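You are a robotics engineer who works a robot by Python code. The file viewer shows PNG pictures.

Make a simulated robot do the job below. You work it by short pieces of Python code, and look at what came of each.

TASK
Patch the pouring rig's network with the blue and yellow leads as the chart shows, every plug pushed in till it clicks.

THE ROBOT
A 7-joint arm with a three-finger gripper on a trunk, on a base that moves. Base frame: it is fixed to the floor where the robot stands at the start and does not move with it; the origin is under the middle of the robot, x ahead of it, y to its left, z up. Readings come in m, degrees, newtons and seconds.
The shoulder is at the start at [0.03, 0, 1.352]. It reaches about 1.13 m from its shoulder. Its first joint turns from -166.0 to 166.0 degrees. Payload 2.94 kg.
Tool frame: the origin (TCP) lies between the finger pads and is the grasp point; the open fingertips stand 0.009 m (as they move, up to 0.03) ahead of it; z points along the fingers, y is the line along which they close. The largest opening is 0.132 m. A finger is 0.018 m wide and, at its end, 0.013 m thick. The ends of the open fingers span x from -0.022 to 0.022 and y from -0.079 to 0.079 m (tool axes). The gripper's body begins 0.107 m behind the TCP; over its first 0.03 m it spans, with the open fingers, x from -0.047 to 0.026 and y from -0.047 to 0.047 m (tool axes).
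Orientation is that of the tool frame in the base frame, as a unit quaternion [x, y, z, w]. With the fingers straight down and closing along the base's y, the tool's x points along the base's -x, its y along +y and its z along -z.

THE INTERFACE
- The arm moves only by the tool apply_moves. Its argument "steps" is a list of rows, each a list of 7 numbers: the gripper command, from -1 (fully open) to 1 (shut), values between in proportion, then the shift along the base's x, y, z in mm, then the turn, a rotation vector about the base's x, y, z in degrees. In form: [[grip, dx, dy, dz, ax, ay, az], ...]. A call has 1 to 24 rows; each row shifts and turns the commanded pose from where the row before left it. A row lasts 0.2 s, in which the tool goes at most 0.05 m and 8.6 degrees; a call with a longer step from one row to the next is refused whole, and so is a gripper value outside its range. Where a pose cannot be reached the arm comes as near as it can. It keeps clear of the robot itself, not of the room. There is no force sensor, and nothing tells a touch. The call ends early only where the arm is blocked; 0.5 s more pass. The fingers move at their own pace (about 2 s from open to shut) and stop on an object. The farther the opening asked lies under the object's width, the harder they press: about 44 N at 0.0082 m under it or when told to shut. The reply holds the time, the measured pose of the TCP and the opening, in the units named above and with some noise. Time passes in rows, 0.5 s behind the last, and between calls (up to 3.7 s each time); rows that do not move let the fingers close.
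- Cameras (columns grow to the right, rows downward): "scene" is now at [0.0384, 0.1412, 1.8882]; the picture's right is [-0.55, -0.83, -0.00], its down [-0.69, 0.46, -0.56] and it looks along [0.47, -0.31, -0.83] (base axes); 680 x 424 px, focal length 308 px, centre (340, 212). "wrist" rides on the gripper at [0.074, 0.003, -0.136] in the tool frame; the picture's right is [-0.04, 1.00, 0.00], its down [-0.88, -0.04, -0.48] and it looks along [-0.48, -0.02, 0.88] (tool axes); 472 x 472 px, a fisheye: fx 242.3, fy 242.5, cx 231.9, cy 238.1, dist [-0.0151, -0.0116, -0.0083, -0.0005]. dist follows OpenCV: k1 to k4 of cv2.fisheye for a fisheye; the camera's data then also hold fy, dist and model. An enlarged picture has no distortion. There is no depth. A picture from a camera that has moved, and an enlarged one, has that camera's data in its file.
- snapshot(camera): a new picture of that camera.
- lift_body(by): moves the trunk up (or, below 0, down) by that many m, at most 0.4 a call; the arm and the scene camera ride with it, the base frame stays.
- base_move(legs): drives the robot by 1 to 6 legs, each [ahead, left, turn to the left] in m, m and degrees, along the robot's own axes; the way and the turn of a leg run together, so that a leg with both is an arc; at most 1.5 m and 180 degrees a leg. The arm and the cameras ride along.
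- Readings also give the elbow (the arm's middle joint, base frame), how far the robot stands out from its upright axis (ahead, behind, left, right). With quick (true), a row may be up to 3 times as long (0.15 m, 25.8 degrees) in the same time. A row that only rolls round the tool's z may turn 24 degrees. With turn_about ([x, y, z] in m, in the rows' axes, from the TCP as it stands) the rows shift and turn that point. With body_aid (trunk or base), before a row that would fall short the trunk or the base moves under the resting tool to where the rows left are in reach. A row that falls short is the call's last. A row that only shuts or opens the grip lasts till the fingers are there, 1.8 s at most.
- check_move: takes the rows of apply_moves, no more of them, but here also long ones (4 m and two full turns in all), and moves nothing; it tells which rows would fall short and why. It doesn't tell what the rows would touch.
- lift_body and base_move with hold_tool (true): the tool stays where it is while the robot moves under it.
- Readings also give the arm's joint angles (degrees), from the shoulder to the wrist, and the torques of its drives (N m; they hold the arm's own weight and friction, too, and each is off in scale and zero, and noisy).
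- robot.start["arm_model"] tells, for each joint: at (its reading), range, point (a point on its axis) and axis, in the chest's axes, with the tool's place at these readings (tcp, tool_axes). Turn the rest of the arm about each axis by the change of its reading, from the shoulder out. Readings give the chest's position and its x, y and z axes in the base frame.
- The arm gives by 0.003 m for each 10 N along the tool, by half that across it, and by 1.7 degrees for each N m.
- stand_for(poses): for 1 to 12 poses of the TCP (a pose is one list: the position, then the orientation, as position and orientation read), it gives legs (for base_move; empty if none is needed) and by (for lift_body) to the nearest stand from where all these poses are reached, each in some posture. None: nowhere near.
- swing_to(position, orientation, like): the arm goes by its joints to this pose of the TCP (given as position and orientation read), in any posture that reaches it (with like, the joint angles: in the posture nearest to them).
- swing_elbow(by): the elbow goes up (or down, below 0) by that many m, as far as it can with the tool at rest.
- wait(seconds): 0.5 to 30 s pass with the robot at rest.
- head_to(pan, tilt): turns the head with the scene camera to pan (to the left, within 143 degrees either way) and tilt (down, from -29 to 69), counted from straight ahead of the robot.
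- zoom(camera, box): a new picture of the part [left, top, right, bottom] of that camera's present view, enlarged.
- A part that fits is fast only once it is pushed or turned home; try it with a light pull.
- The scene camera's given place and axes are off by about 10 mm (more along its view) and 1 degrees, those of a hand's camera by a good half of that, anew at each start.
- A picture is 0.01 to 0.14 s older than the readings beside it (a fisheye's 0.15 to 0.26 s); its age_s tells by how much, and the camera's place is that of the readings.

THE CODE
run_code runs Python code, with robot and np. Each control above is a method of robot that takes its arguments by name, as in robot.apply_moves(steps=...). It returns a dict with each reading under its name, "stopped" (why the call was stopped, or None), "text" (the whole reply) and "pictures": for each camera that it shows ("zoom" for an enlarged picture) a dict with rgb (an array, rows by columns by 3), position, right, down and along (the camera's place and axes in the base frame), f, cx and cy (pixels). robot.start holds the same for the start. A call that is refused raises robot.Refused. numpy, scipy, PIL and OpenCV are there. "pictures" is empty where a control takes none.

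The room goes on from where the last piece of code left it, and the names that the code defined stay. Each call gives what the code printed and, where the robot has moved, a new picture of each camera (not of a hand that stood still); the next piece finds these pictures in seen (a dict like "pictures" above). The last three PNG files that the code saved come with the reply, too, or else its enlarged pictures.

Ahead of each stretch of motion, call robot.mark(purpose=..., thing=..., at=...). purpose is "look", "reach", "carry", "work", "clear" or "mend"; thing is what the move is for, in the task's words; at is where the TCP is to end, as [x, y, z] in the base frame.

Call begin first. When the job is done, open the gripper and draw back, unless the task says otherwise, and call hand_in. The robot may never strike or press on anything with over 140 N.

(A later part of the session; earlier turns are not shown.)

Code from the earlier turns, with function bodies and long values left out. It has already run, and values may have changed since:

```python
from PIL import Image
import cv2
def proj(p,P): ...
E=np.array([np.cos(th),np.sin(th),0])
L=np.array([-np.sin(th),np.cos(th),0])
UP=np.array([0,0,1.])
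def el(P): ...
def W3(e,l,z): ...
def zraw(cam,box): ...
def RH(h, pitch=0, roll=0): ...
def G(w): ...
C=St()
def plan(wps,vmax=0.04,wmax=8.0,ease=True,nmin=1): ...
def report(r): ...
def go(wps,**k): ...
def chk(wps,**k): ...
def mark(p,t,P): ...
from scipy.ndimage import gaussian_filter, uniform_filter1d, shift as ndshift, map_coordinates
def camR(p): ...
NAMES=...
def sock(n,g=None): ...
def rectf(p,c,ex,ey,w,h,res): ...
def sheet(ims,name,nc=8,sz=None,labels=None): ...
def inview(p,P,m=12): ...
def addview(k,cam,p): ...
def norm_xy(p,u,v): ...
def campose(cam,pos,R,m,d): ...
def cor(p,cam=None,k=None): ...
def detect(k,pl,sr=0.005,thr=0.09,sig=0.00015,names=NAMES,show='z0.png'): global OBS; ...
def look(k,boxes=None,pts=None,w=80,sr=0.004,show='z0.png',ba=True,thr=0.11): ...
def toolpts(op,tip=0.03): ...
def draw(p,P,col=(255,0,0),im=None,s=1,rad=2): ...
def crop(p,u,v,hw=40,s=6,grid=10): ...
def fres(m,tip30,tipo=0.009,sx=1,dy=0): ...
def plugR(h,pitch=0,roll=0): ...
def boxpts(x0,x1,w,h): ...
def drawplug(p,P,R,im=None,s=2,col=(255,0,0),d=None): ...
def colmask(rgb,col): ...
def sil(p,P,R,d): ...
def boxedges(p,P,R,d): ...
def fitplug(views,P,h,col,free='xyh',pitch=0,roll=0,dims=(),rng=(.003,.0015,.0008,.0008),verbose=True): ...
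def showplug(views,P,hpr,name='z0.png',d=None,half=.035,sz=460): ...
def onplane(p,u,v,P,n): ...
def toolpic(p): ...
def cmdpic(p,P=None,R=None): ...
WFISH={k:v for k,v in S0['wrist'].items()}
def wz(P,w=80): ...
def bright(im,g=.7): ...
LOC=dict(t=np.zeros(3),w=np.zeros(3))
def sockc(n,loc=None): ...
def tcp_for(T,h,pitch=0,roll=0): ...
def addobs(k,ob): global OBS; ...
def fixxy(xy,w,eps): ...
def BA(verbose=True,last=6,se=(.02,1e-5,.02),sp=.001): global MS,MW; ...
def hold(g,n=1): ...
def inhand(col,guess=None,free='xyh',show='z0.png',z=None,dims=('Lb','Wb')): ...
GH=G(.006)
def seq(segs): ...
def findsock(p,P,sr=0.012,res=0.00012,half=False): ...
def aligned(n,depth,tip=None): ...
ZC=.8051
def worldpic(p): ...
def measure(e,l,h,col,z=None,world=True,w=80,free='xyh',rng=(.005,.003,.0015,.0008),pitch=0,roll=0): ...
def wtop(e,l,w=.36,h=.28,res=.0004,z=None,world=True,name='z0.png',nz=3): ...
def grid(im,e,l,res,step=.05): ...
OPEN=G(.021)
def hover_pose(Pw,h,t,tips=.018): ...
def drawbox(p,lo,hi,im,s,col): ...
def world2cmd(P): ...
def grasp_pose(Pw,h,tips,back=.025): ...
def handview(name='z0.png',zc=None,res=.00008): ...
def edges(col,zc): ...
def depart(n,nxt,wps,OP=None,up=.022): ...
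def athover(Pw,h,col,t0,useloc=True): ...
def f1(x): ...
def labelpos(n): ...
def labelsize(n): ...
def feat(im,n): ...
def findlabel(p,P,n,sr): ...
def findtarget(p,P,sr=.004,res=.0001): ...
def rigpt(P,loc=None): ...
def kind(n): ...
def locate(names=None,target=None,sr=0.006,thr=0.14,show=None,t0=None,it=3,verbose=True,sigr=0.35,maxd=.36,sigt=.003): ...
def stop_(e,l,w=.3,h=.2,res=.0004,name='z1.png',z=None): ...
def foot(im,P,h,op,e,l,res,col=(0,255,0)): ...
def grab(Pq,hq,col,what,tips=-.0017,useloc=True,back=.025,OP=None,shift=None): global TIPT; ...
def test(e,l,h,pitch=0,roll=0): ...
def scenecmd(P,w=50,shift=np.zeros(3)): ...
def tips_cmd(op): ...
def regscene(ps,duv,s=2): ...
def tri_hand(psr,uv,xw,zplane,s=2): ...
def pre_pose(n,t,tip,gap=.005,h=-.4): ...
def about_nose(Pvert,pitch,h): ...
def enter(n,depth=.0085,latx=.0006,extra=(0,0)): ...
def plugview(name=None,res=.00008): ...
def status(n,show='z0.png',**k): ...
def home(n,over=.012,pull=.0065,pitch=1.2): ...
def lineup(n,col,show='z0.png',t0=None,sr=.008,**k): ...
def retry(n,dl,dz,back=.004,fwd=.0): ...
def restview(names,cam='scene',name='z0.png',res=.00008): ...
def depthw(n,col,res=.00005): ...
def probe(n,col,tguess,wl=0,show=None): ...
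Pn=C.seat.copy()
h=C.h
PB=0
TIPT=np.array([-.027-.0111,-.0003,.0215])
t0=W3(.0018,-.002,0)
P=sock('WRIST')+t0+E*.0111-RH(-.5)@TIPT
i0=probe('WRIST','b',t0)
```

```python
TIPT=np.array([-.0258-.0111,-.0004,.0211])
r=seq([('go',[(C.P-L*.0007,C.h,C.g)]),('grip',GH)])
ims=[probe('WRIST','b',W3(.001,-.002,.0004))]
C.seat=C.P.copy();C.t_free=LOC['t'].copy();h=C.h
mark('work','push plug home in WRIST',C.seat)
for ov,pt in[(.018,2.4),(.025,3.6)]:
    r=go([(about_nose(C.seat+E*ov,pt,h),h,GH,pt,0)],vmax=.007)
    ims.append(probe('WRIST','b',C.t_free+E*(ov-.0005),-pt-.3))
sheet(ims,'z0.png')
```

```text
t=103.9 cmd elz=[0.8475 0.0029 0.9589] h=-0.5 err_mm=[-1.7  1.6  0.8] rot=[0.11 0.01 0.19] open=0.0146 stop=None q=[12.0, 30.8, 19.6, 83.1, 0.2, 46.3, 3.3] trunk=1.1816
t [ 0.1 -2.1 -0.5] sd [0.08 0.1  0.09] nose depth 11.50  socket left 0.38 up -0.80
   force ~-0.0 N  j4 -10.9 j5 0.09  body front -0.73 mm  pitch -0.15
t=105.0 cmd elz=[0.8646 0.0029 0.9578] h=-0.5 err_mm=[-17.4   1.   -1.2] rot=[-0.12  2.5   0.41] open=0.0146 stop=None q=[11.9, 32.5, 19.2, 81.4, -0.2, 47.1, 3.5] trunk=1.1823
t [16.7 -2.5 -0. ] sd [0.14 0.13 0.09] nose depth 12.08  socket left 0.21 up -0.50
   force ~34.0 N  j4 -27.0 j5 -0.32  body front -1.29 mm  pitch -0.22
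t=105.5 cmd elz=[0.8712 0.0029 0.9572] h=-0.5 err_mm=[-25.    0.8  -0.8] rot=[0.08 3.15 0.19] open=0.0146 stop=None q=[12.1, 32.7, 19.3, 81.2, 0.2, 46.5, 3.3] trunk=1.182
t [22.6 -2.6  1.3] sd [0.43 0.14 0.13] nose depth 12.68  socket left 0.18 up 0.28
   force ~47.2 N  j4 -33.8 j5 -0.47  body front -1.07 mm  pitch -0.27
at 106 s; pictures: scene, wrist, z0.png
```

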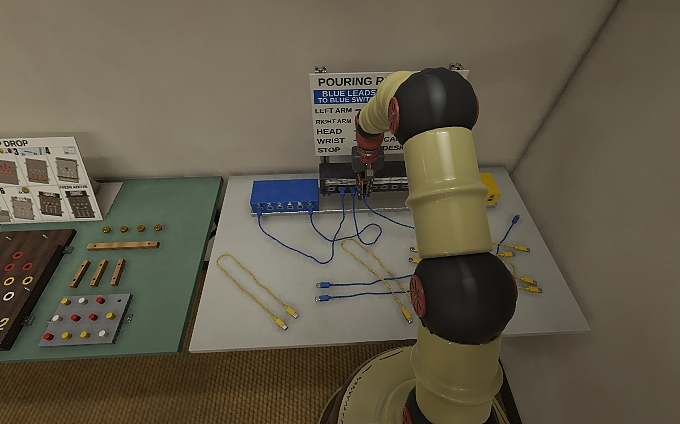

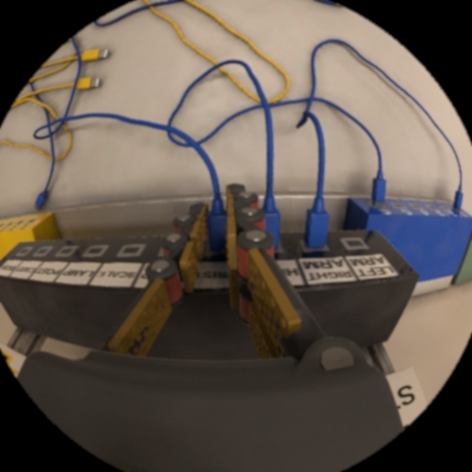

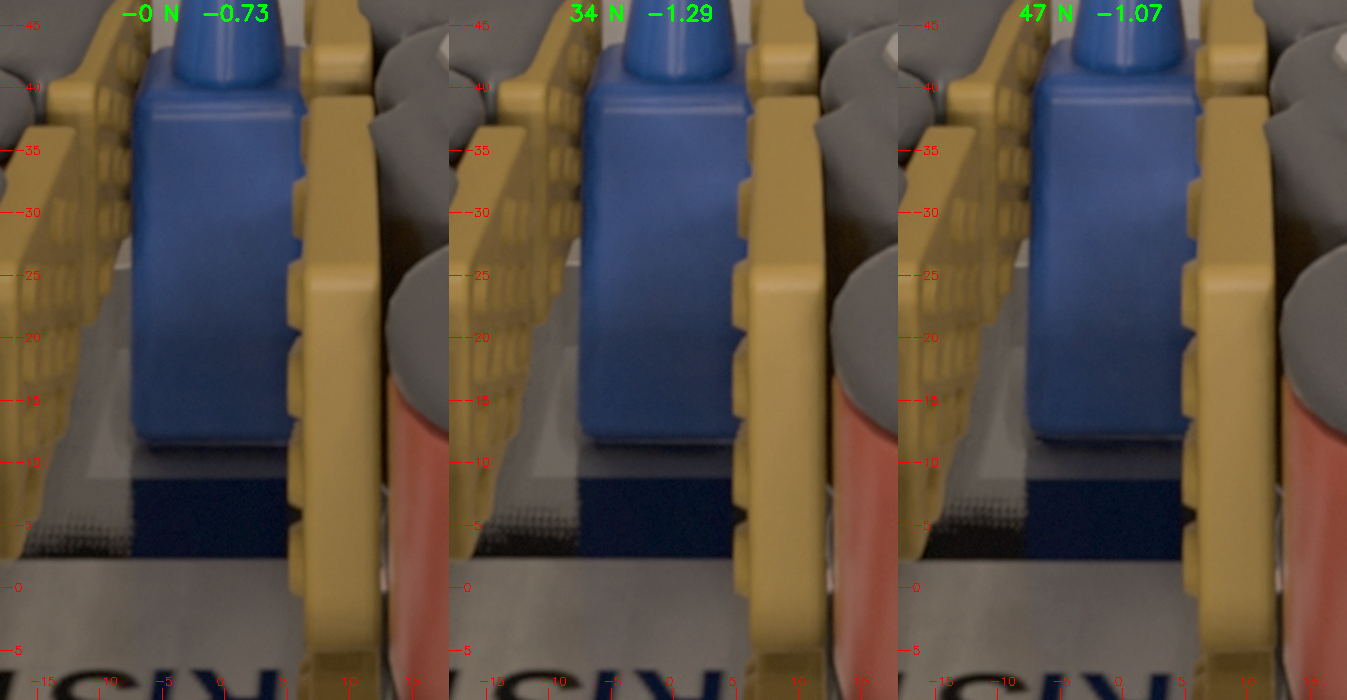

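```python
C.seat=C.seat+E*.001
ims=[]
mark('work','light pull on plug in WRIST',C.seat)
for ov in(-.002,-.004):
    r=go([(C.seat+E*ov,h,GH,0,0)],vmax=.007)
    ims.append(probe('WRIST','b',C.t_free+E*ov,.2))
sheet(ims,'z0.png')
```

```text
t=106.9 cmd elz=[0.8465 0.0029 0.9589] h=-0.5 err_mm=[ 0.2  1.8 -1.1] rot=[-0.11 -0.01  0.3 ] open=0.0146 stop=None q=[11.9, 30.6, 19.8, 83.2, 0.0, 45.9, 3.4] trunk=1.1822
t [-1.9 -2.3  1.2] sd [0.08 0.1  0.08] nose depth 12.46  socket left 0.18 up 0.93
   force ~-2.9 N  j4 -9.6 j5 -0.01  body front -0.34 mm  pitch -0.34
t=107.5 cmd elz=[0.8445 0.0029 0.9589] h=-0.5 err_mm=[ 1.6  1.7 -0.2] rot=[ 0.06 -0.45  0.3 ] open=0.0146 stop=None q=[12.0, 30.0, 20.0, 83.9, 0.0, 45.3, 3.3] trunk=1.1821
t [-3.2 -2.2  0.4] sd [0.08 0.1  0.09] nose depth 11.99  socket left 0.23 up -0.09
   force ~-8.1 N  j4 -6.9 j5 -0.14  body front -1.25 mm  pitch 0.25
at 108 s; pictures: scene, wrist, z0.png
```

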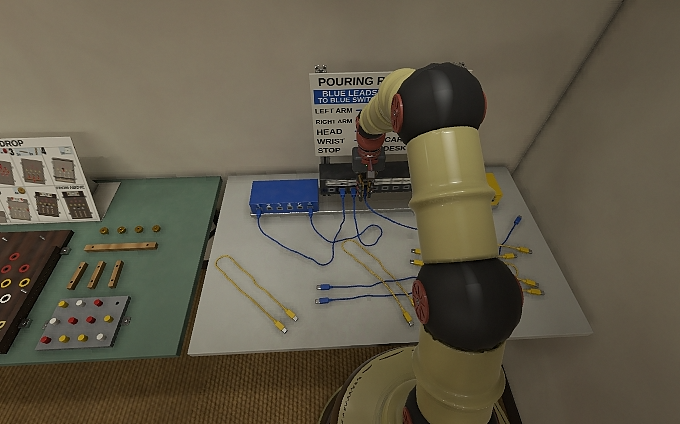

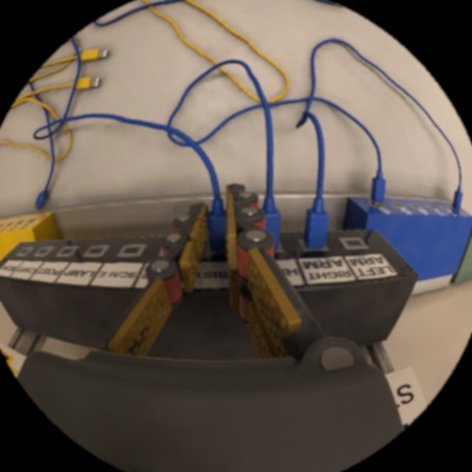

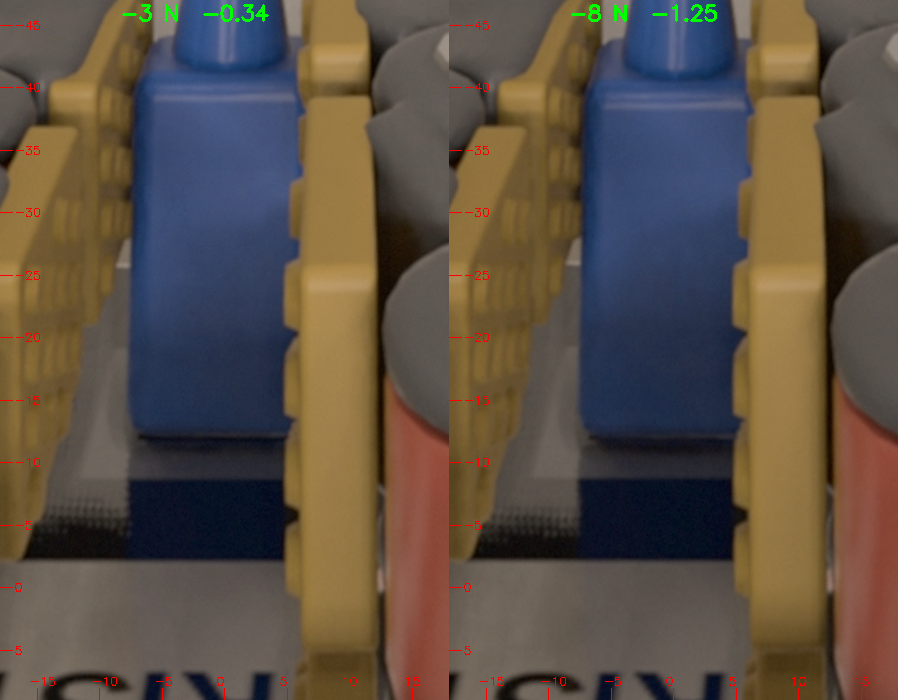

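```python
ims=[probe('WRIST','b',C.t_free+E*-.004,.2)]
for ov in(-.0062,-.0085):
    r=go([(C.seat+E*ov,h,GH,0,0)],vmax=.007)
    ims.append(probe('WRIST','b',C.t_free+E*(ov+.001),.5))
    if C.r['joint torques'][5]<1.8: break
sheet(ims,'z0.png')
```

```text
t [-3.2 -2.2  0.4] sd [0.08 0.1  0.09] nose depth 12.00  socket left 0.23 up -0.08
   force ~-8.1 N  j4 -6.9 j5 -0.14  body front -1.24 mm  pitch 0.24
t=108.2 cmd elz=[0.8423 0.0029 0.9589] h=-0.5 err_mm=[ 1.8  1.4 -0.7] rot=[ 0.07 -0.57  0.41] open=0.0146 stop=None q=[12.0, 29.7, 20.2, 84.2, 0.1, 45.0, 3.2] trunk=1.1821
t [-3.4 -2.   0.2] sd [0.08 0.1  0.09] nose depth 10.05  socket left 0.34 up -0.49
   force ~-8.5 N  j4 -6.9 j5 -0.31  body front -2.89 mm  pitch 0.46
t=108.9 cmd elz=[0.84   0.0029 0.9589] h=-0.5 err_mm=[-2.4  2.  -0.5] rot=[ 0.04 -0.34  0.41] open=0.0146 stop=None q=[12.0, 29.4, 20.3, 84.6, 0.1, 45.0, 3.3] trunk=1.1832
t [-2.9 -2.  -0.1] sd [0.08 0.11 0.09] nose depth 7.23  socket left 0.28 up -0.74
   force ~-2.9 N  j4 -10.1 j5 -0.40  body front -5.42 mm  pitch 0.37
at 109 s; pictures: scene, wrist, z0.png
```

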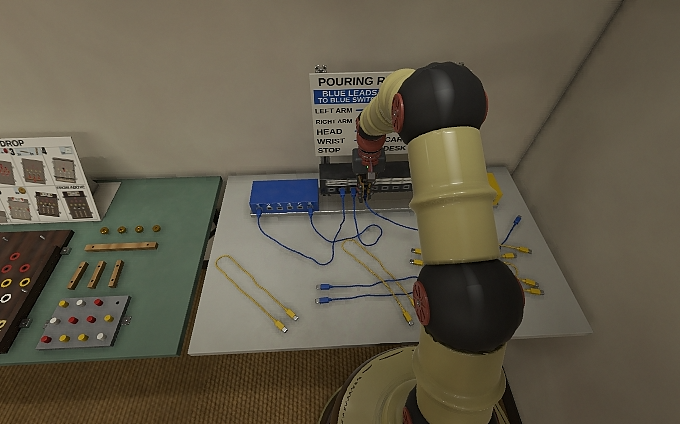

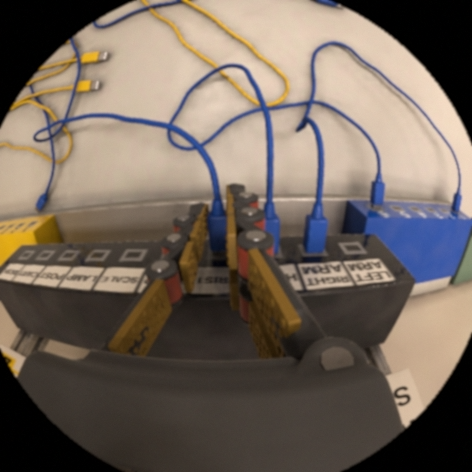

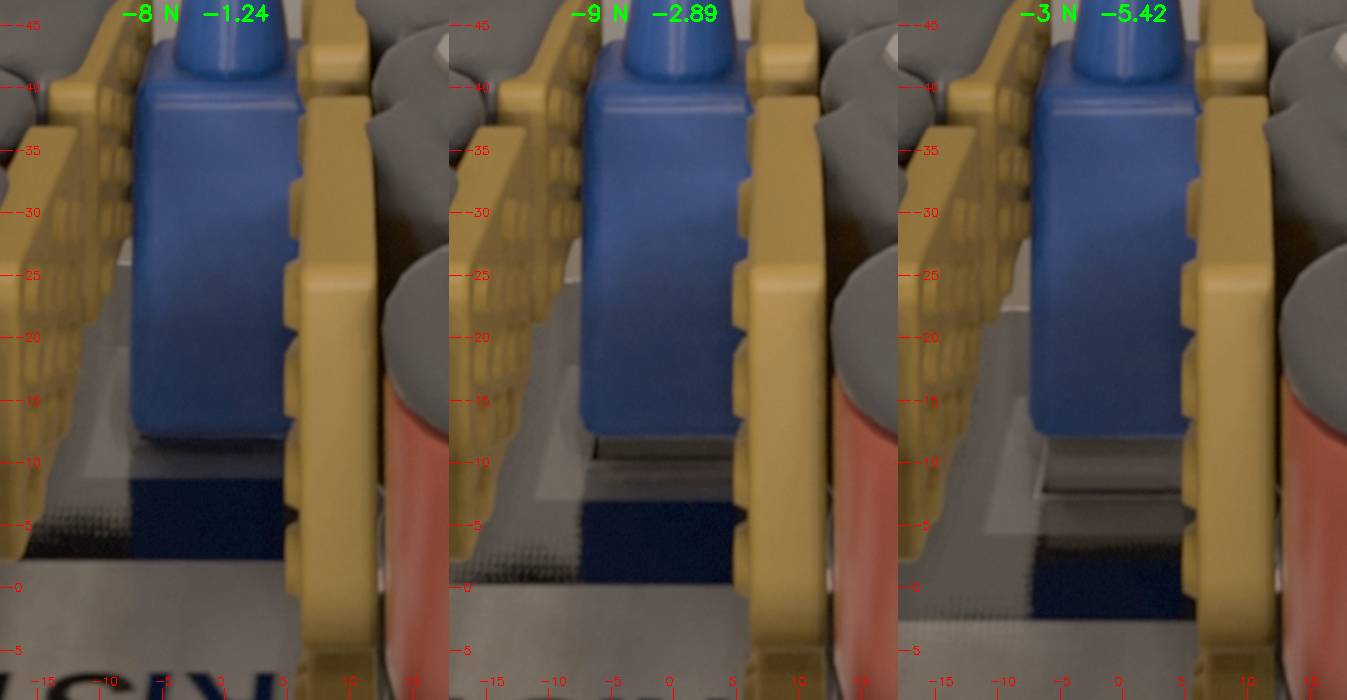

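```python
def home(n,col,over=.011,pull=.003,pitch=1.3,OP=None,rel=.0005):
    h=C.h
    mark('work',f'push plug home in {n}',C.seat)
    r=go([(about_nose(C.seat+E*over,pitch,h),h,GH,PB+pitch,0)],vmax=.006)
    i1=probe(n,col,C.t_free+E*(over-.001),-1.1)
    f=-(r['joint torques'][5]-.1)/.29
    if f<15:
        print('only %.0f N: not pulled yet'%f);Image.fromarray(i1).save('z0.png');return False
    mark('work',f'light pull on plug in {n}',C.seat)
    r=go([(C.seat-E*pull,h,GH,PB,0)],vmax=.008)
    i2=probe(n,col,C.t_free-E*(pull+.0005),.2)
    mark('clear',f'plug in {n}',C.seat)
    r=seq([('go',[(C.seat+E*rel,h,GH,PB,0)]),('grip',OP or OPEN)])
    i3=probe(n,col,C.t_free-E*.001,0)
    sheet([i1,i2,i3],'z0.png');return True
home('WRIST','b',pull=.002,rel=0)
```

```text
t=110.0 cmd elz=[0.859  0.0029 0.9583] h=-0.5 err_mm=[-12.    1.5   1. ] rot=[-0.23  1.38 -0.04] open=0.0146 stop=None q=[11.9, 31.8, 19.5, 81.8, -0.1, 46.9, 3.8] trunk=1.1817
t [11.1 -2.5 -0.5] sd [0.08 0.1  0.08] nose depth 12.15  socket left 0.14 up -0.91
   force ~20.8 N  j4 -20.0 j5 -0.20  body front 0.07 mm  pitch 0.11
t=110.7 cmd elz=[0.8465 0.0029 0.9589] h=-0.5 err_mm=[0.3 1.4 0. ] rot=[-0.2  -0.26  0.19] open=0.0146 stop=None q=[11.9, 30.6, 19.9, 83.1, -0.2, 45.9, 3.7] trunk=1.1815
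t [-1.8 -2.4  0.2] sd [0.08 0.1  0.09] nose depth 12.46  socket left 0.14 up -0.08
   force ~-2.3 N  j4 -9.7 j5 0.04  body front -0.82 mm  pitch -0.16
t=111.6 cmd elz=[0.8485 0.0029 0.9589] h=-0.5 err_mm=[-2.4  0.9 -0.3] rot=[-0.16  0.33  0.19] open=0.0207 stop=None q=[12.0, 30.9, 19.7, 82.7, -0.1, 46.6, 3.5] trunk=1.1827
t [ 1.1 -1.3 -0.1] sd [0.08 0.1  0.08] nose depth 11.45  socket left 1.18 up -0.29
   force ~-0.3 N  j4 -11.1 j5 -0.04  body front -0.05 mm  pitch -0.39
at 112 s; pictures: scene, wrist, z0.png
```

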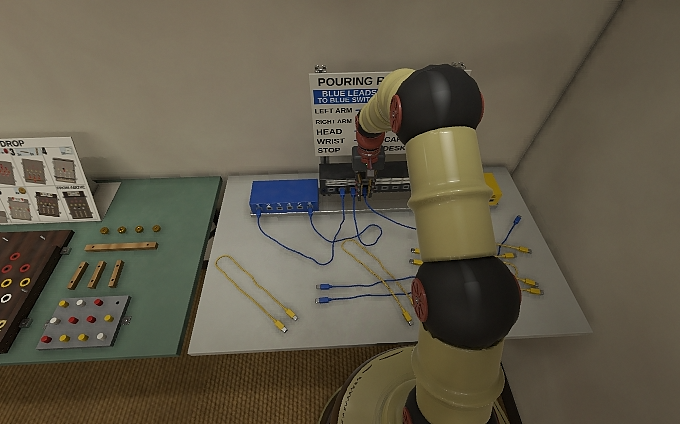

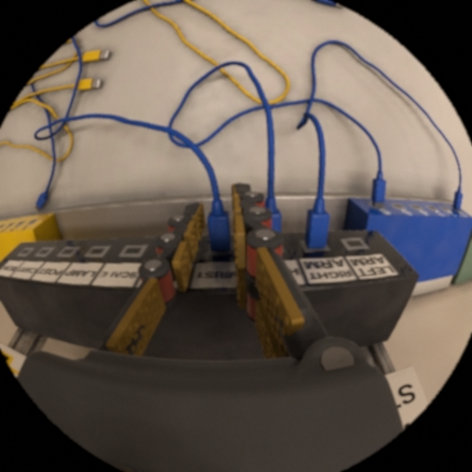

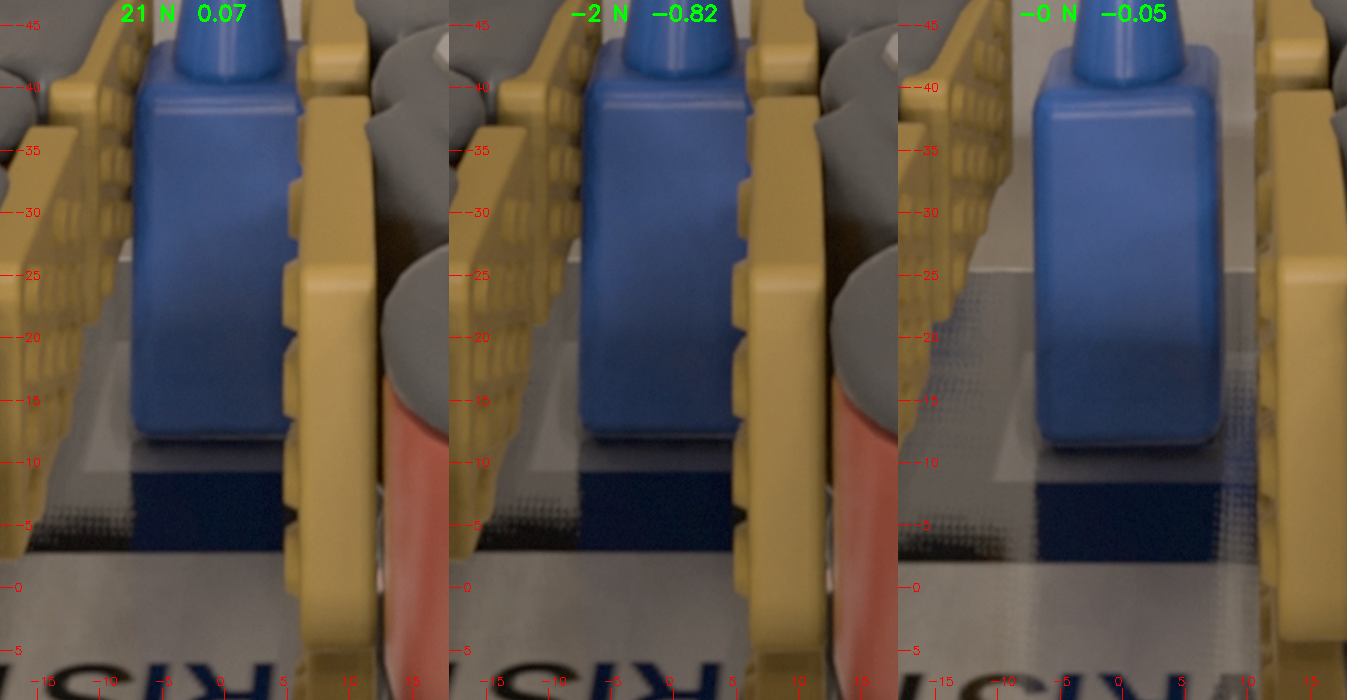

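```python
def plug_pose(n,out,t,h=-.5,back=.0255,z=.0225):
    global TIPT
    TIPT=np.array([-back-.0116,-.0004,z])
    return sock(n)+t+E*(.0111-out)-RH(h)@TIPT
def regrip(n,col,out):
    s_=C.R.T@(sockc(n)-C.P);dy=s_[1]+.0004
    segs=[('grip',GH)]
    if abs(dy)>.0007: segs=[('go',[(C.P+L*dy*1.2,C.h,C.g)])]+segs
    TIPT[0]=s_[0]-.0111+out;TIPT[2]=s_[2]
    C.t_free=LOC['t'].copy();C.w_free=LOC['w'].copy()
    r=seq(segs);C.seat=C.P+E*out
t0=W3(.001,-.0005,0)
P=plug_pose('HEAD',.001,t0)
mark('mend','blue plug in HEAD',P)
r=go([(C.P+W3(-.001,0,.019),-.5,OPEN),(P+W3(-.001,0,.018),-.5,OPEN),(P,-.5,OPEN)],vmax=.012)
i0=probe('HEAD','b',t0);Image.fromarray(i0).save('z0.png')
```

```text
t=113.8 cmd elz=[0.8467 0.0412 0.9599] h=-0.5 err_mm=[-1.6  0.2  0.4] rot=[-0.27  0.31  0.19] open=0.0207 stop=None q=[8.6, 30.9, 19.8, 82.4, -0.1, 46.9, 6.9] trunk=1.1827
t [ 1.1 -2.4 -0.3] sd [0.1  0.1  0.08] nose depth 9.84  socket left -2.19 up -0.11
   force ~0.2 N  j4 -10.9 j5 0.11  body front -1.91 mm  pitch -0.35
at 114 s; pictures: scene, wrist, z0.png
```

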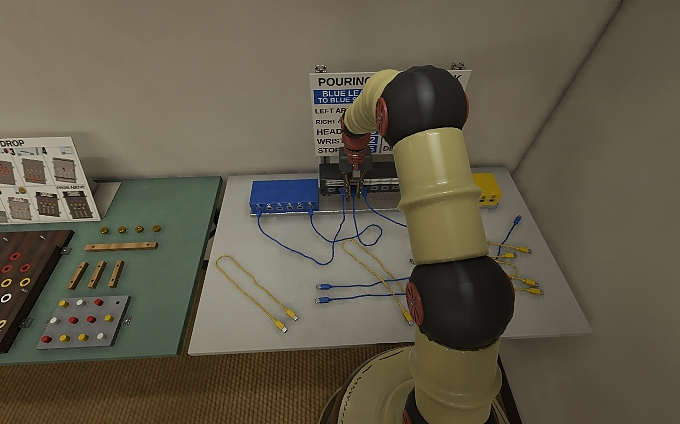

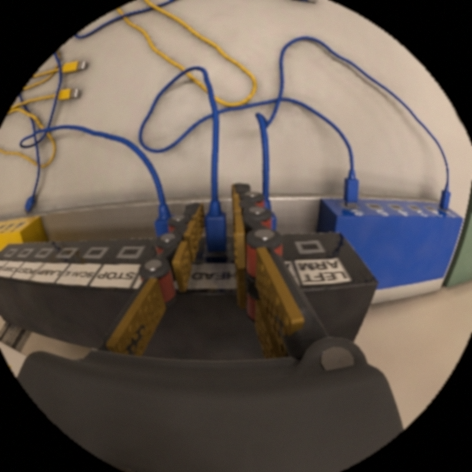

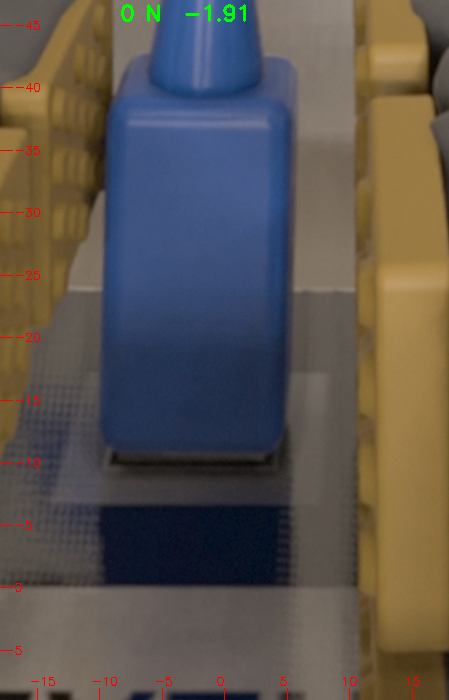

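```python
regrip('HEAD','b',.0013)
home('HEAD','b',pull=.0025,rel=0)
stop_(.68,-.3,.66,.44,.0007,name='z1.png')
```

```text
t=114.9 cmd elz=[0.8467 0.0385 0.9599] h=-0.5 err_mm=[-1.3  2.4 -0.8] rot=[-0.21 -0.14  0.41] open=0.0147 stop=None q=[8.7, 30.7, 20.0, 82.7, -0.2, 46.2, 6.7] trunk=1.1819
t=115.9 cmd elz=[0.8585 0.0385 0.9593] h=-0.5 err_mm=[-12.3   1.6  -0.4] rot=[-0.15  1.63 -0.04] open=0.0147 stop=None q=[8.8, 32.3, 19.5, 80.9, 0.1, 47.6, 6.8] trunk=1.1827
t [11.5 -2.9  0.2] sd [0.1  0.1  0.08] nose depth 11.21  socket left 0.31 up 0.50
   force ~24.0 N  j4 -22.7 j5 -0.49  body front -0.73 mm  pitch -0.42
t=116.7 cmd elz=[0.8455 0.0385 0.9599] h=-0.5 err_mm=[ 0.4  1.5 -1.2] rot=[-0.24  0.08  0.3 ] open=0.0147 stop=None q=[8.7, 30.8, 20.0, 82.4, -0.2, 46.6, 6.8] trunk=1.1829
t [-1.4 -2.8  1. ] sd [0.1  0.1  0.08] nose depth 11.23  socket left 0.20 up 1.17
   force ~-2.1 N  j4 -9.6 j5 0.03  body front 0.13 mm  pitch -0.12
t=117.7 cmd elz=[0.848  0.0385 0.9599] h=-0.5 err_mm=[-1.4  2.   0.5] rot=[-0.26  0.2   0.3 ] open=0.0205 stop=None q=[8.8, 31.1, 19.8, 82.0, -0.1, 47.0, 6.7] trunk=1.182
t [ 0.8 -1.7 -0.8] sd [0.09 0.1  0.08] nose depth 11.46  socket left 1.22 up -0.55
   force ~0.2 N  j4 -10.5 j5 0.03  body front -0.93 mm  pitch -0.34
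at 118 s; pictures: scene, wrist, z0.png, z1.png
```

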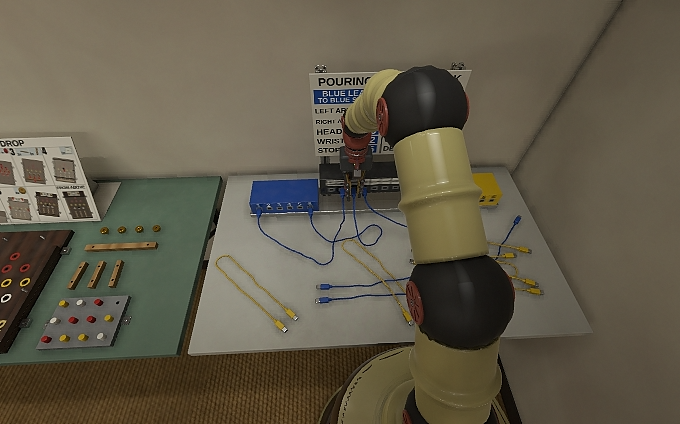

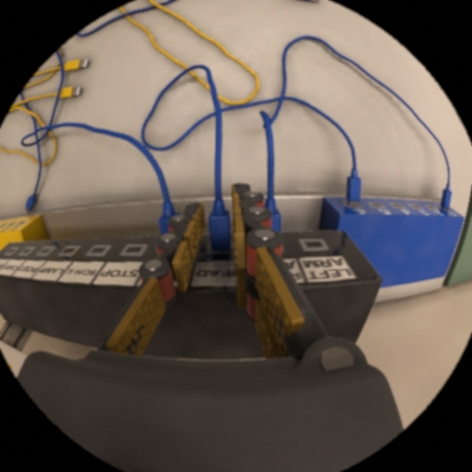

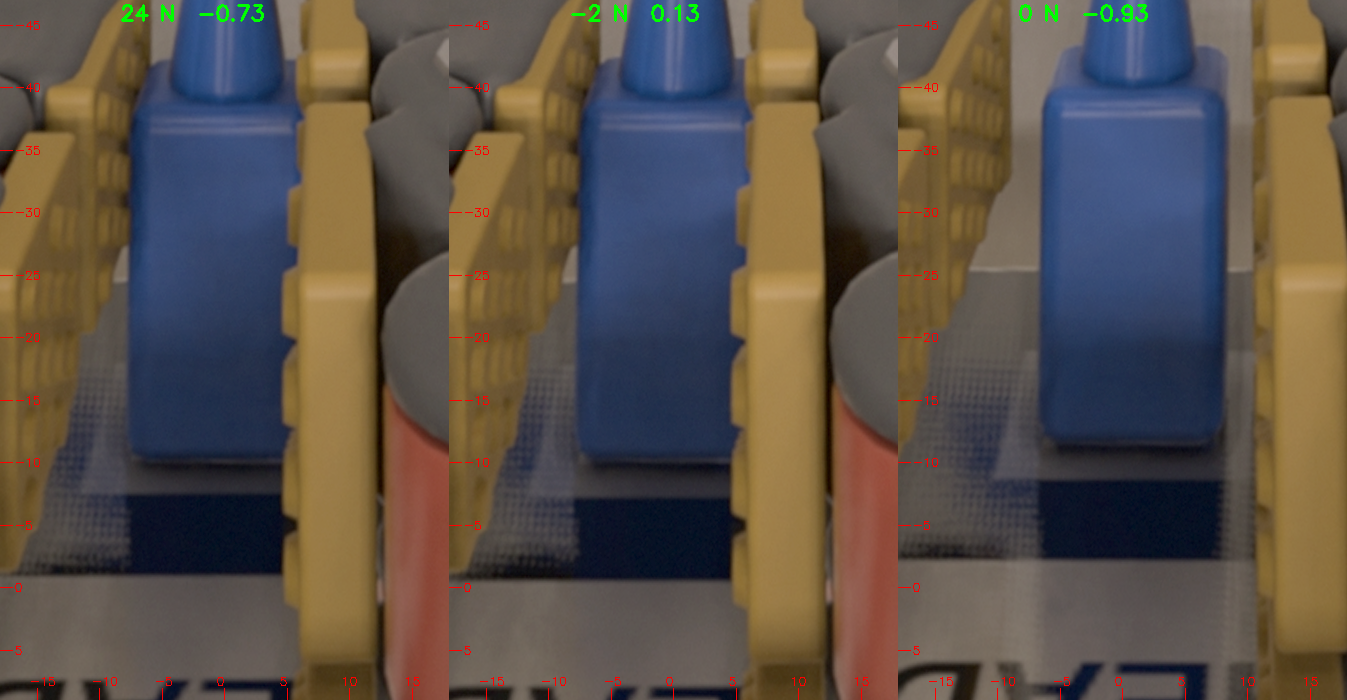

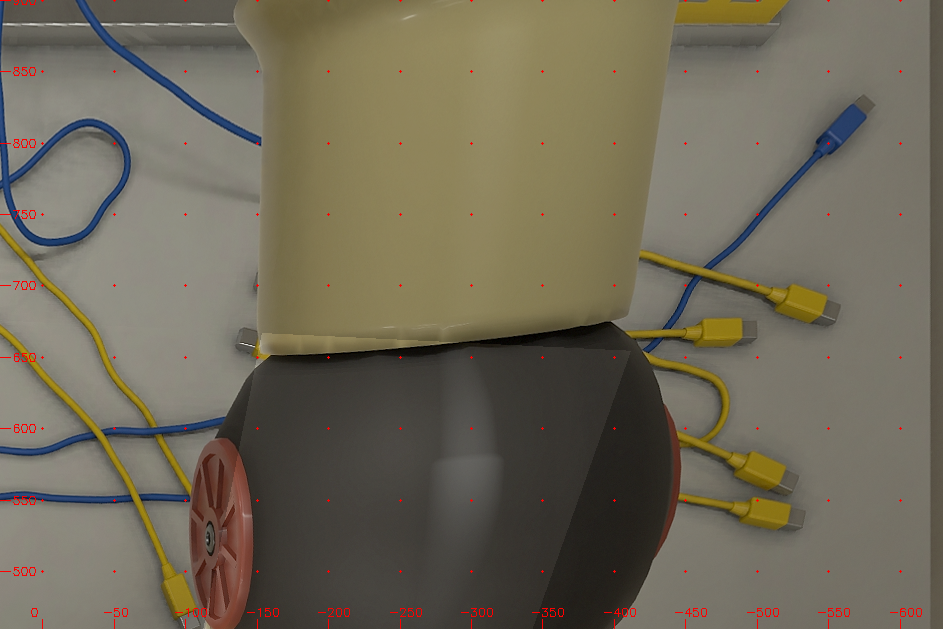

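```python
def depart(n,nxt,wps,OP=None,up=.024):
    OP=OP or C.g
    P1=C.P+W3(-.004,0,up)
    mark('reach',nxt,wps[-1][0])
    return go([(P1,C.h,OP,C.pitch,0)]+wps)
def wtop(e,l,w=.36,h=.28,res=.0004,z=None,world=True,name='z0.png',zw=120):
    z=ZC if z is None else z;off=LOC['t'] if world else 0;f0=cmdpic(WFISH)
    A,B_=np.meshgrid(np.linspace(-h/2,h/2,25),np.linspace(-w/2,w/2,25))
    uv=proj(f0,np.array([W3(e+a,l+b_,z)+off for a,b_ in zip(A.ravel(),B_.ravel())]));uv=uv[(np.hypot(uv[:,0]-232,uv[:,1]-238)<250)&(uv[:,1]<365)]
    st=zw*.6;cells={(int(u//st),int(v//st)) for u,v in uv}
    base=cmdpic(robot.snapshot(camera='wrist')['pictures']['wrist']);out=rectf(worldpic(base) if world else base,W3(e,l,z),-L,-E,w,h,res)[0];fo=np.zeros(out.shape[:2])
    for i,j in cells:
        u=np.clip((i+.5)*st,zw/2,472-zw/2);v=np.clip((j+.5)*st,zw/2,472-zw/2)
        if np.hypot(u-232,v-238)>215: continue
        p=cmdpic(zraw('wrist',[u-zw/2,v-zw/2,u+zw/2,v+zw/2]));p=worldpic(p) if world else p
        im,ok=rectf(p,W3(e,l,z),-L,-E,w,h,res);m=ok&(p['f']>fo);out[m]=im[m];fo[m]=p['f']
    out=grid(bright(out,.85),e,l,res)
    if name: Image.fromarray(out).save(name)
    return out
r=depart('HEAD','third blue lead, second plug',[(W3(.78,-.05,.998),25,OPEN,0,0),(W3(.63,-.27,.955),105,OPEN,0,2)])
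LOC['t']=W3(-.001,.001,.001);LOC['w']=np.zeros(3)
ob=locate(sr=.01,maxd=.45)
wtop(.68,-.33,.6,.42,.0006)
stop_(.68,-.3,.66,.44,.0007,name='z1.png')
```

```text
t=121.8 cmd elz=[ 0.63  -0.27   0.955] h=105.0 err_mm=[-0.   1.1  0.9] rot=[ 0.07  0.04 -0.13] open=0.0205 stop=None q=[43.4, 12.6, 28.2, 104.9, -2.1, 35.6, -131.5] trunk=1.1822
no landmarks found
at 122 s; pictures: scene, wrist, z0.png, z1.png
```

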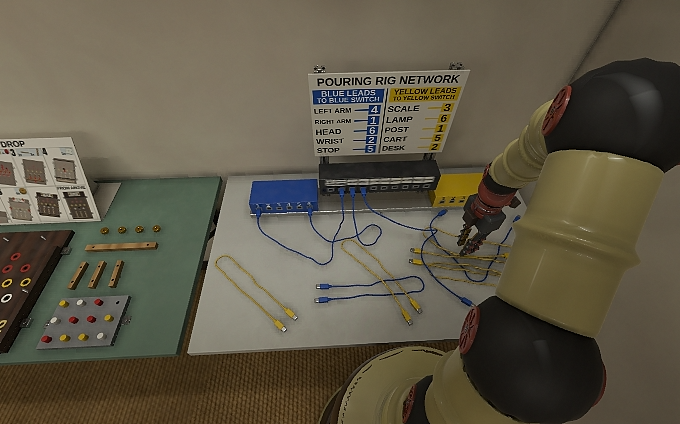

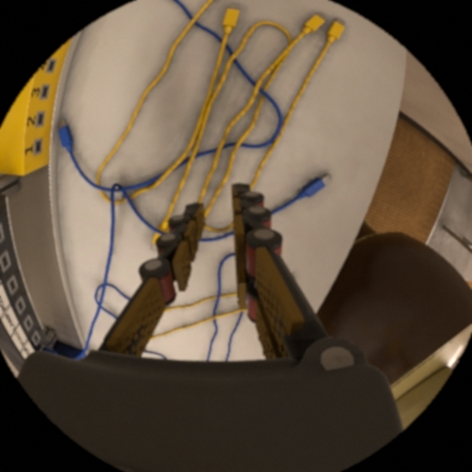

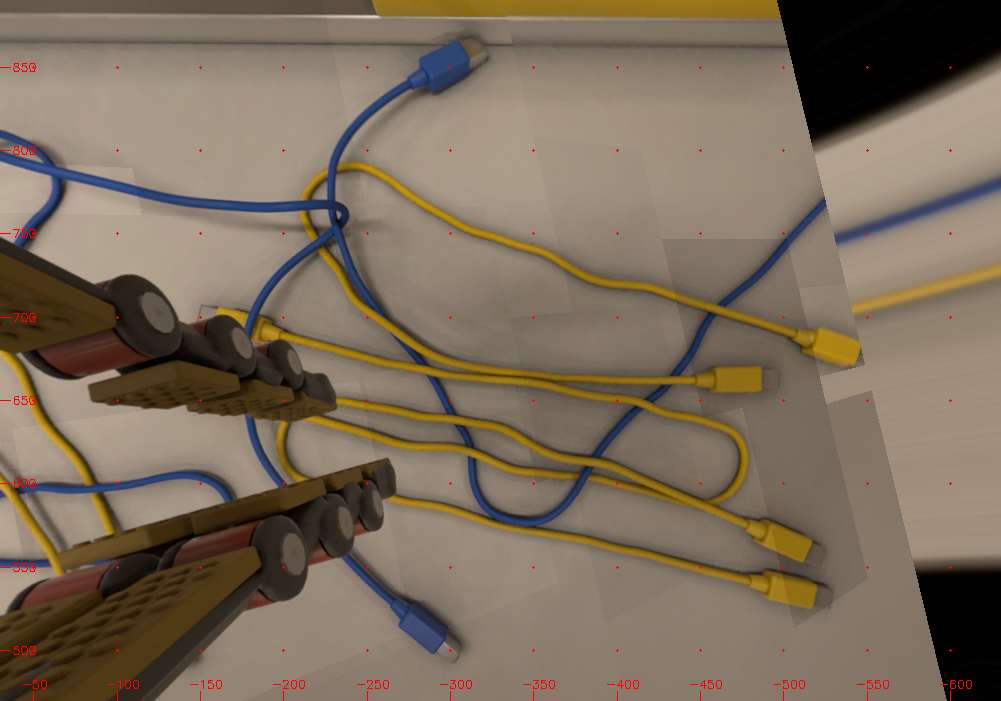

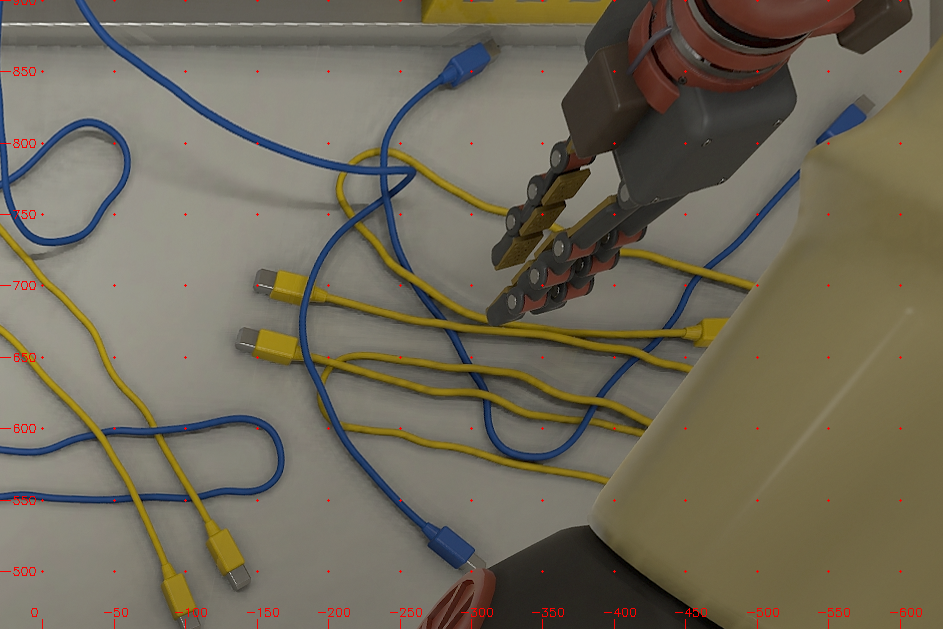

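```python
def run(rows,Q,quick=False):
    for i in range(0,len(rows),24):
        r=robot.apply_moves(steps=rows[i:i+24],**(dict(quick=True) if quick else {}));q=Q[min(i+23,len(rows)-1)]
        C.P=q[:3].copy();C.h=q[3];C.g=q[4];C.pitch=q[5];C.roll=q[6];C.R=RH(q[3],q[5],q[6]);C.r=r
        report(r)
        if r['stopped']: print(r['text']);raise RuntimeError('stopped')
    return r
def go(wps,quick=False,**k): return run(*plan(wps,**k),quick=quick)
PE1,hE1,im=measure(.506,-.296,-130,'b')
Pf,hf,im2=measure(*el(PE1)[:2],hE1[0],'b',free='xyhr',rng=(.0015,.0008))
sheet([im,im2],'z0.png')
hv=hover_pose(PE1,hE1[0],LOC['t'])
wps=[(W3(.575,-.272,.915),-15,OPEN,0,0),(hv+UP*.012,hE1[0]+12,OPEN),(hv,hE1[0],OPEN)]
chk(wps,wmax=14)
```

```text
plug elz [ 505.5 -294.8  805.1] h,p,r [-127.4    0.     0. ] {} n [104] inl 51
plug elz [ 505.2 -294.6  805.1] h,p,r [-129.4    0.    -8.9] {} n [105] inl 95
18 rows: every row is in reach
at 122 s; pictures: scene, wrist, z0.png
```

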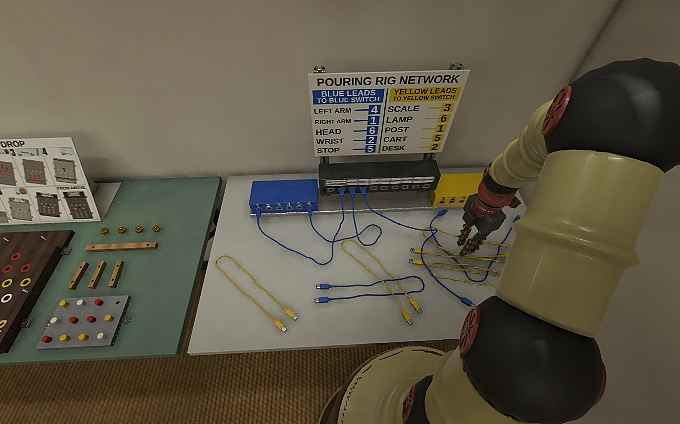

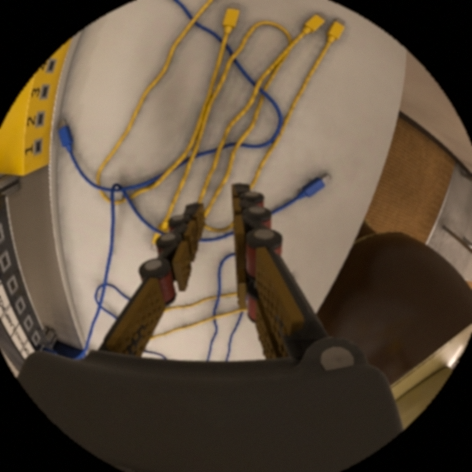

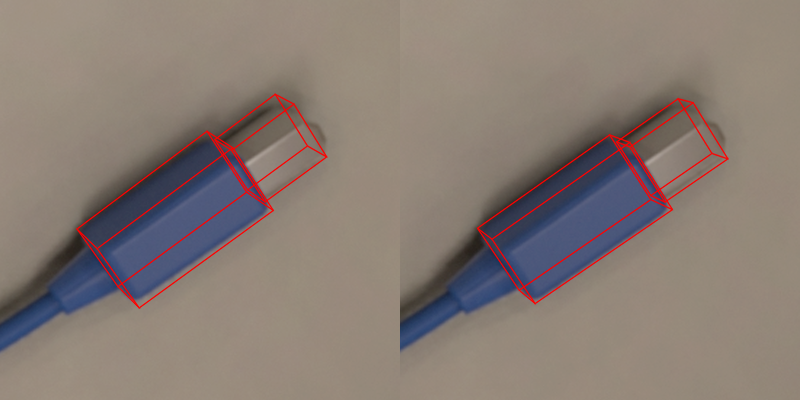

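```python
p=worldpic(wz(PE1+LOC['t']-plugR(-130)[:,0]*.01,80));ps=scenecmd(PE1-plugR(-130)[:,0]*.01,40)
ims=[]
for ro in(90,45):
    Pf,hf,_=fitplug([p],PE1+UP*.001,-129,'b',free='xyh',roll=ro,rng=(.002,.001,.0008));ims+=showplug([p],Pf,hf,None)
    Pf,hf,_=fitplug([ps],PE1+UP*.001,-129,'b',free='xyh',roll=ro,rng=(.004,.002,.001,.0008));ims+=showplug([ps],Pf,hf,None)
sheet(ims,'z0.png',nc=2)
sheet([cv2.resize(bright(p['rgb'])[136:336,136:336],(600,600),interpolation=cv2.INTER_CUBIC),cv2.resize(bright(ps['rgb'],.5)[62:362,190:490],(600,600),interpolation=cv2.INTER_CUBIC)],'z1.png')
```

```text
plug elz [ 505.7 -294.7  806.1] h,p,r [-129.3    0.    90. ] {} n [107] inl 107
plug elz [ 507.7 -295.9  806.1] h,p,r [-129.    0.   90.] {} n [108] inl 86
plug elz [ 505.6 -294.8  806.1] h,p,r [-129.7    0.    45. ] {} n [95] inl 47
plug elz [ 508.1 -296.2  806.1] h,p,r [-127.6    0.    45. ] {} n [105] inl 37
at 122 s; pictures: z0.png, z1.png
```

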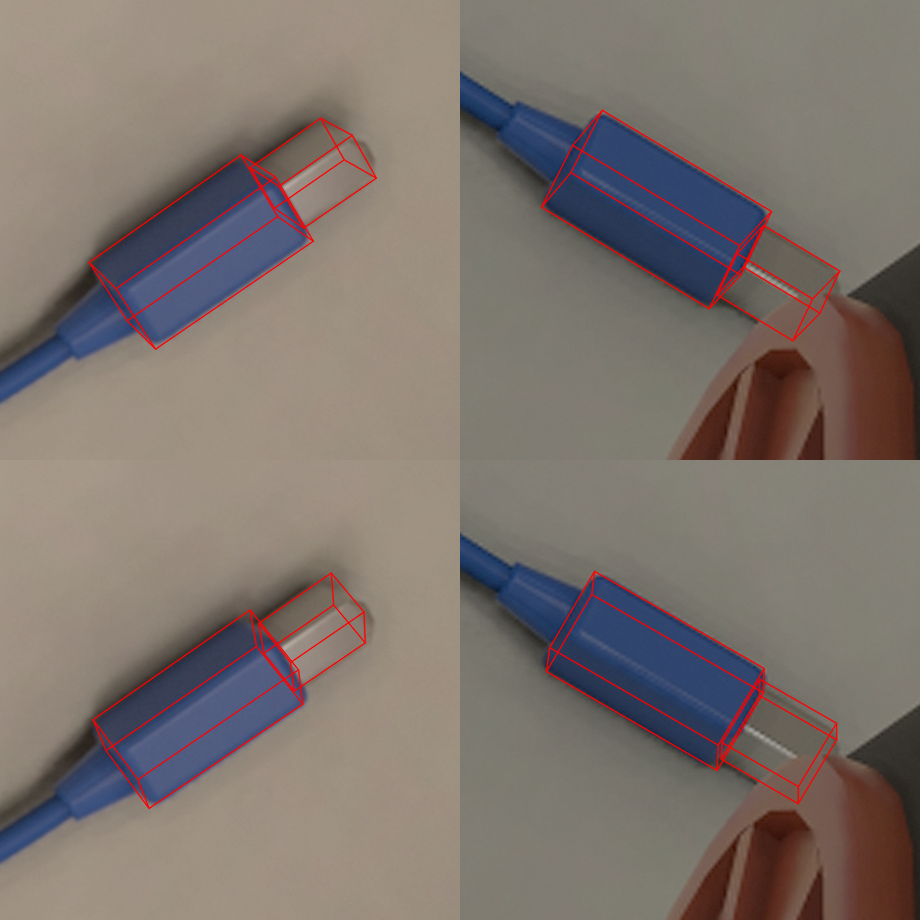

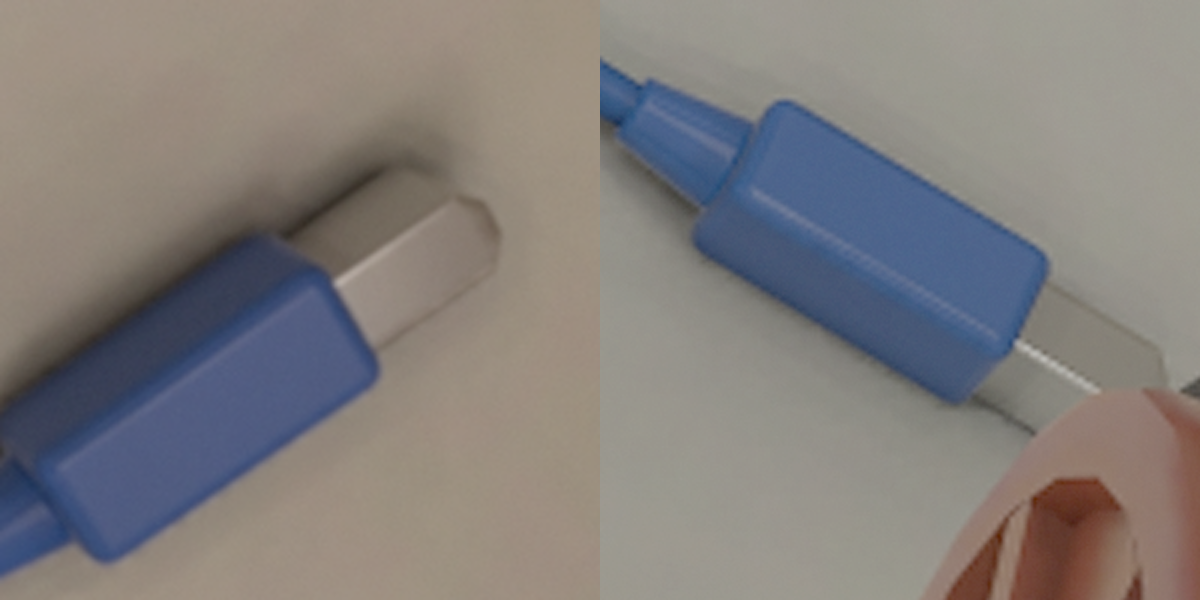

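```python
PE1=W3(.5077,-.2959,ZC+.001);hE=-129.2;t0=W3(-.003,.002,.001)
OPW=G(.026)
hv=hover_pose(PE1,hE,t0,tips=.02)-plugR(hE)[:,1]*.002
mark('mend','tip the third blue lead\'s plug flat',hv)
r=go([(W3(.575,-.272,.915),-15,OPW,0,0),(hv+UP*.012,hE+12,OPW),(hv,hE,OPW)],wmax=14,quick=True)
LOC['t']=t0;LOC['w']=np.zeros(3)
pw_=wz(PE1+t0-plugR(hE)[:,0]*.012,80)
Pc,hc,_=fitplug([pw_],PE1+t0,hE,'b',free='xyh',roll=90,rng=(.004,.002,.001,.0008));print(C.R.T@(Pc-C.P)*1000)
ps=scenecmd(PE1+UP*.015,45,t0)
im=cv2.resize(bright(ps['rgb'],.5),None,fx=2,fy=2,interpolation=cv2.INTER_CUBIC);draw(ps,tips_cmd(r['opening']),im=im,s=2);Image.fromarray(im).save('z1.png');print(proj(ps,tips_cmd(r['opening']))*2)
sheet(showplug([pw_],Pc,hc,None),'z0.png')
```

```text
t=125.8 cmd elz=[ 0.5183 -0.274   0.8494] h=-129.2 err_mm=[-2.5  1.8  0.5] rot=[ 0.06 -0.1  -0.32] open=0.0256 stop=None q=[52.4, 11.7, 40.1, 113.1, 0.6, 14.9, 91.6] trunk=1.1829
plug elz [ 503.9 -292.4  807.1] h,p,r [-131.9    0.    90. ] {} n [106] inl 98
[-23.3531   0.3763  42.3   ]
[[470.5009 460.9244]
 [695.914  334.2099]
 [298.252  356.0762]
 [278.7504  84.6904]]
at 126 s; pictures: scene, wrist, z1.png, z0.png
```

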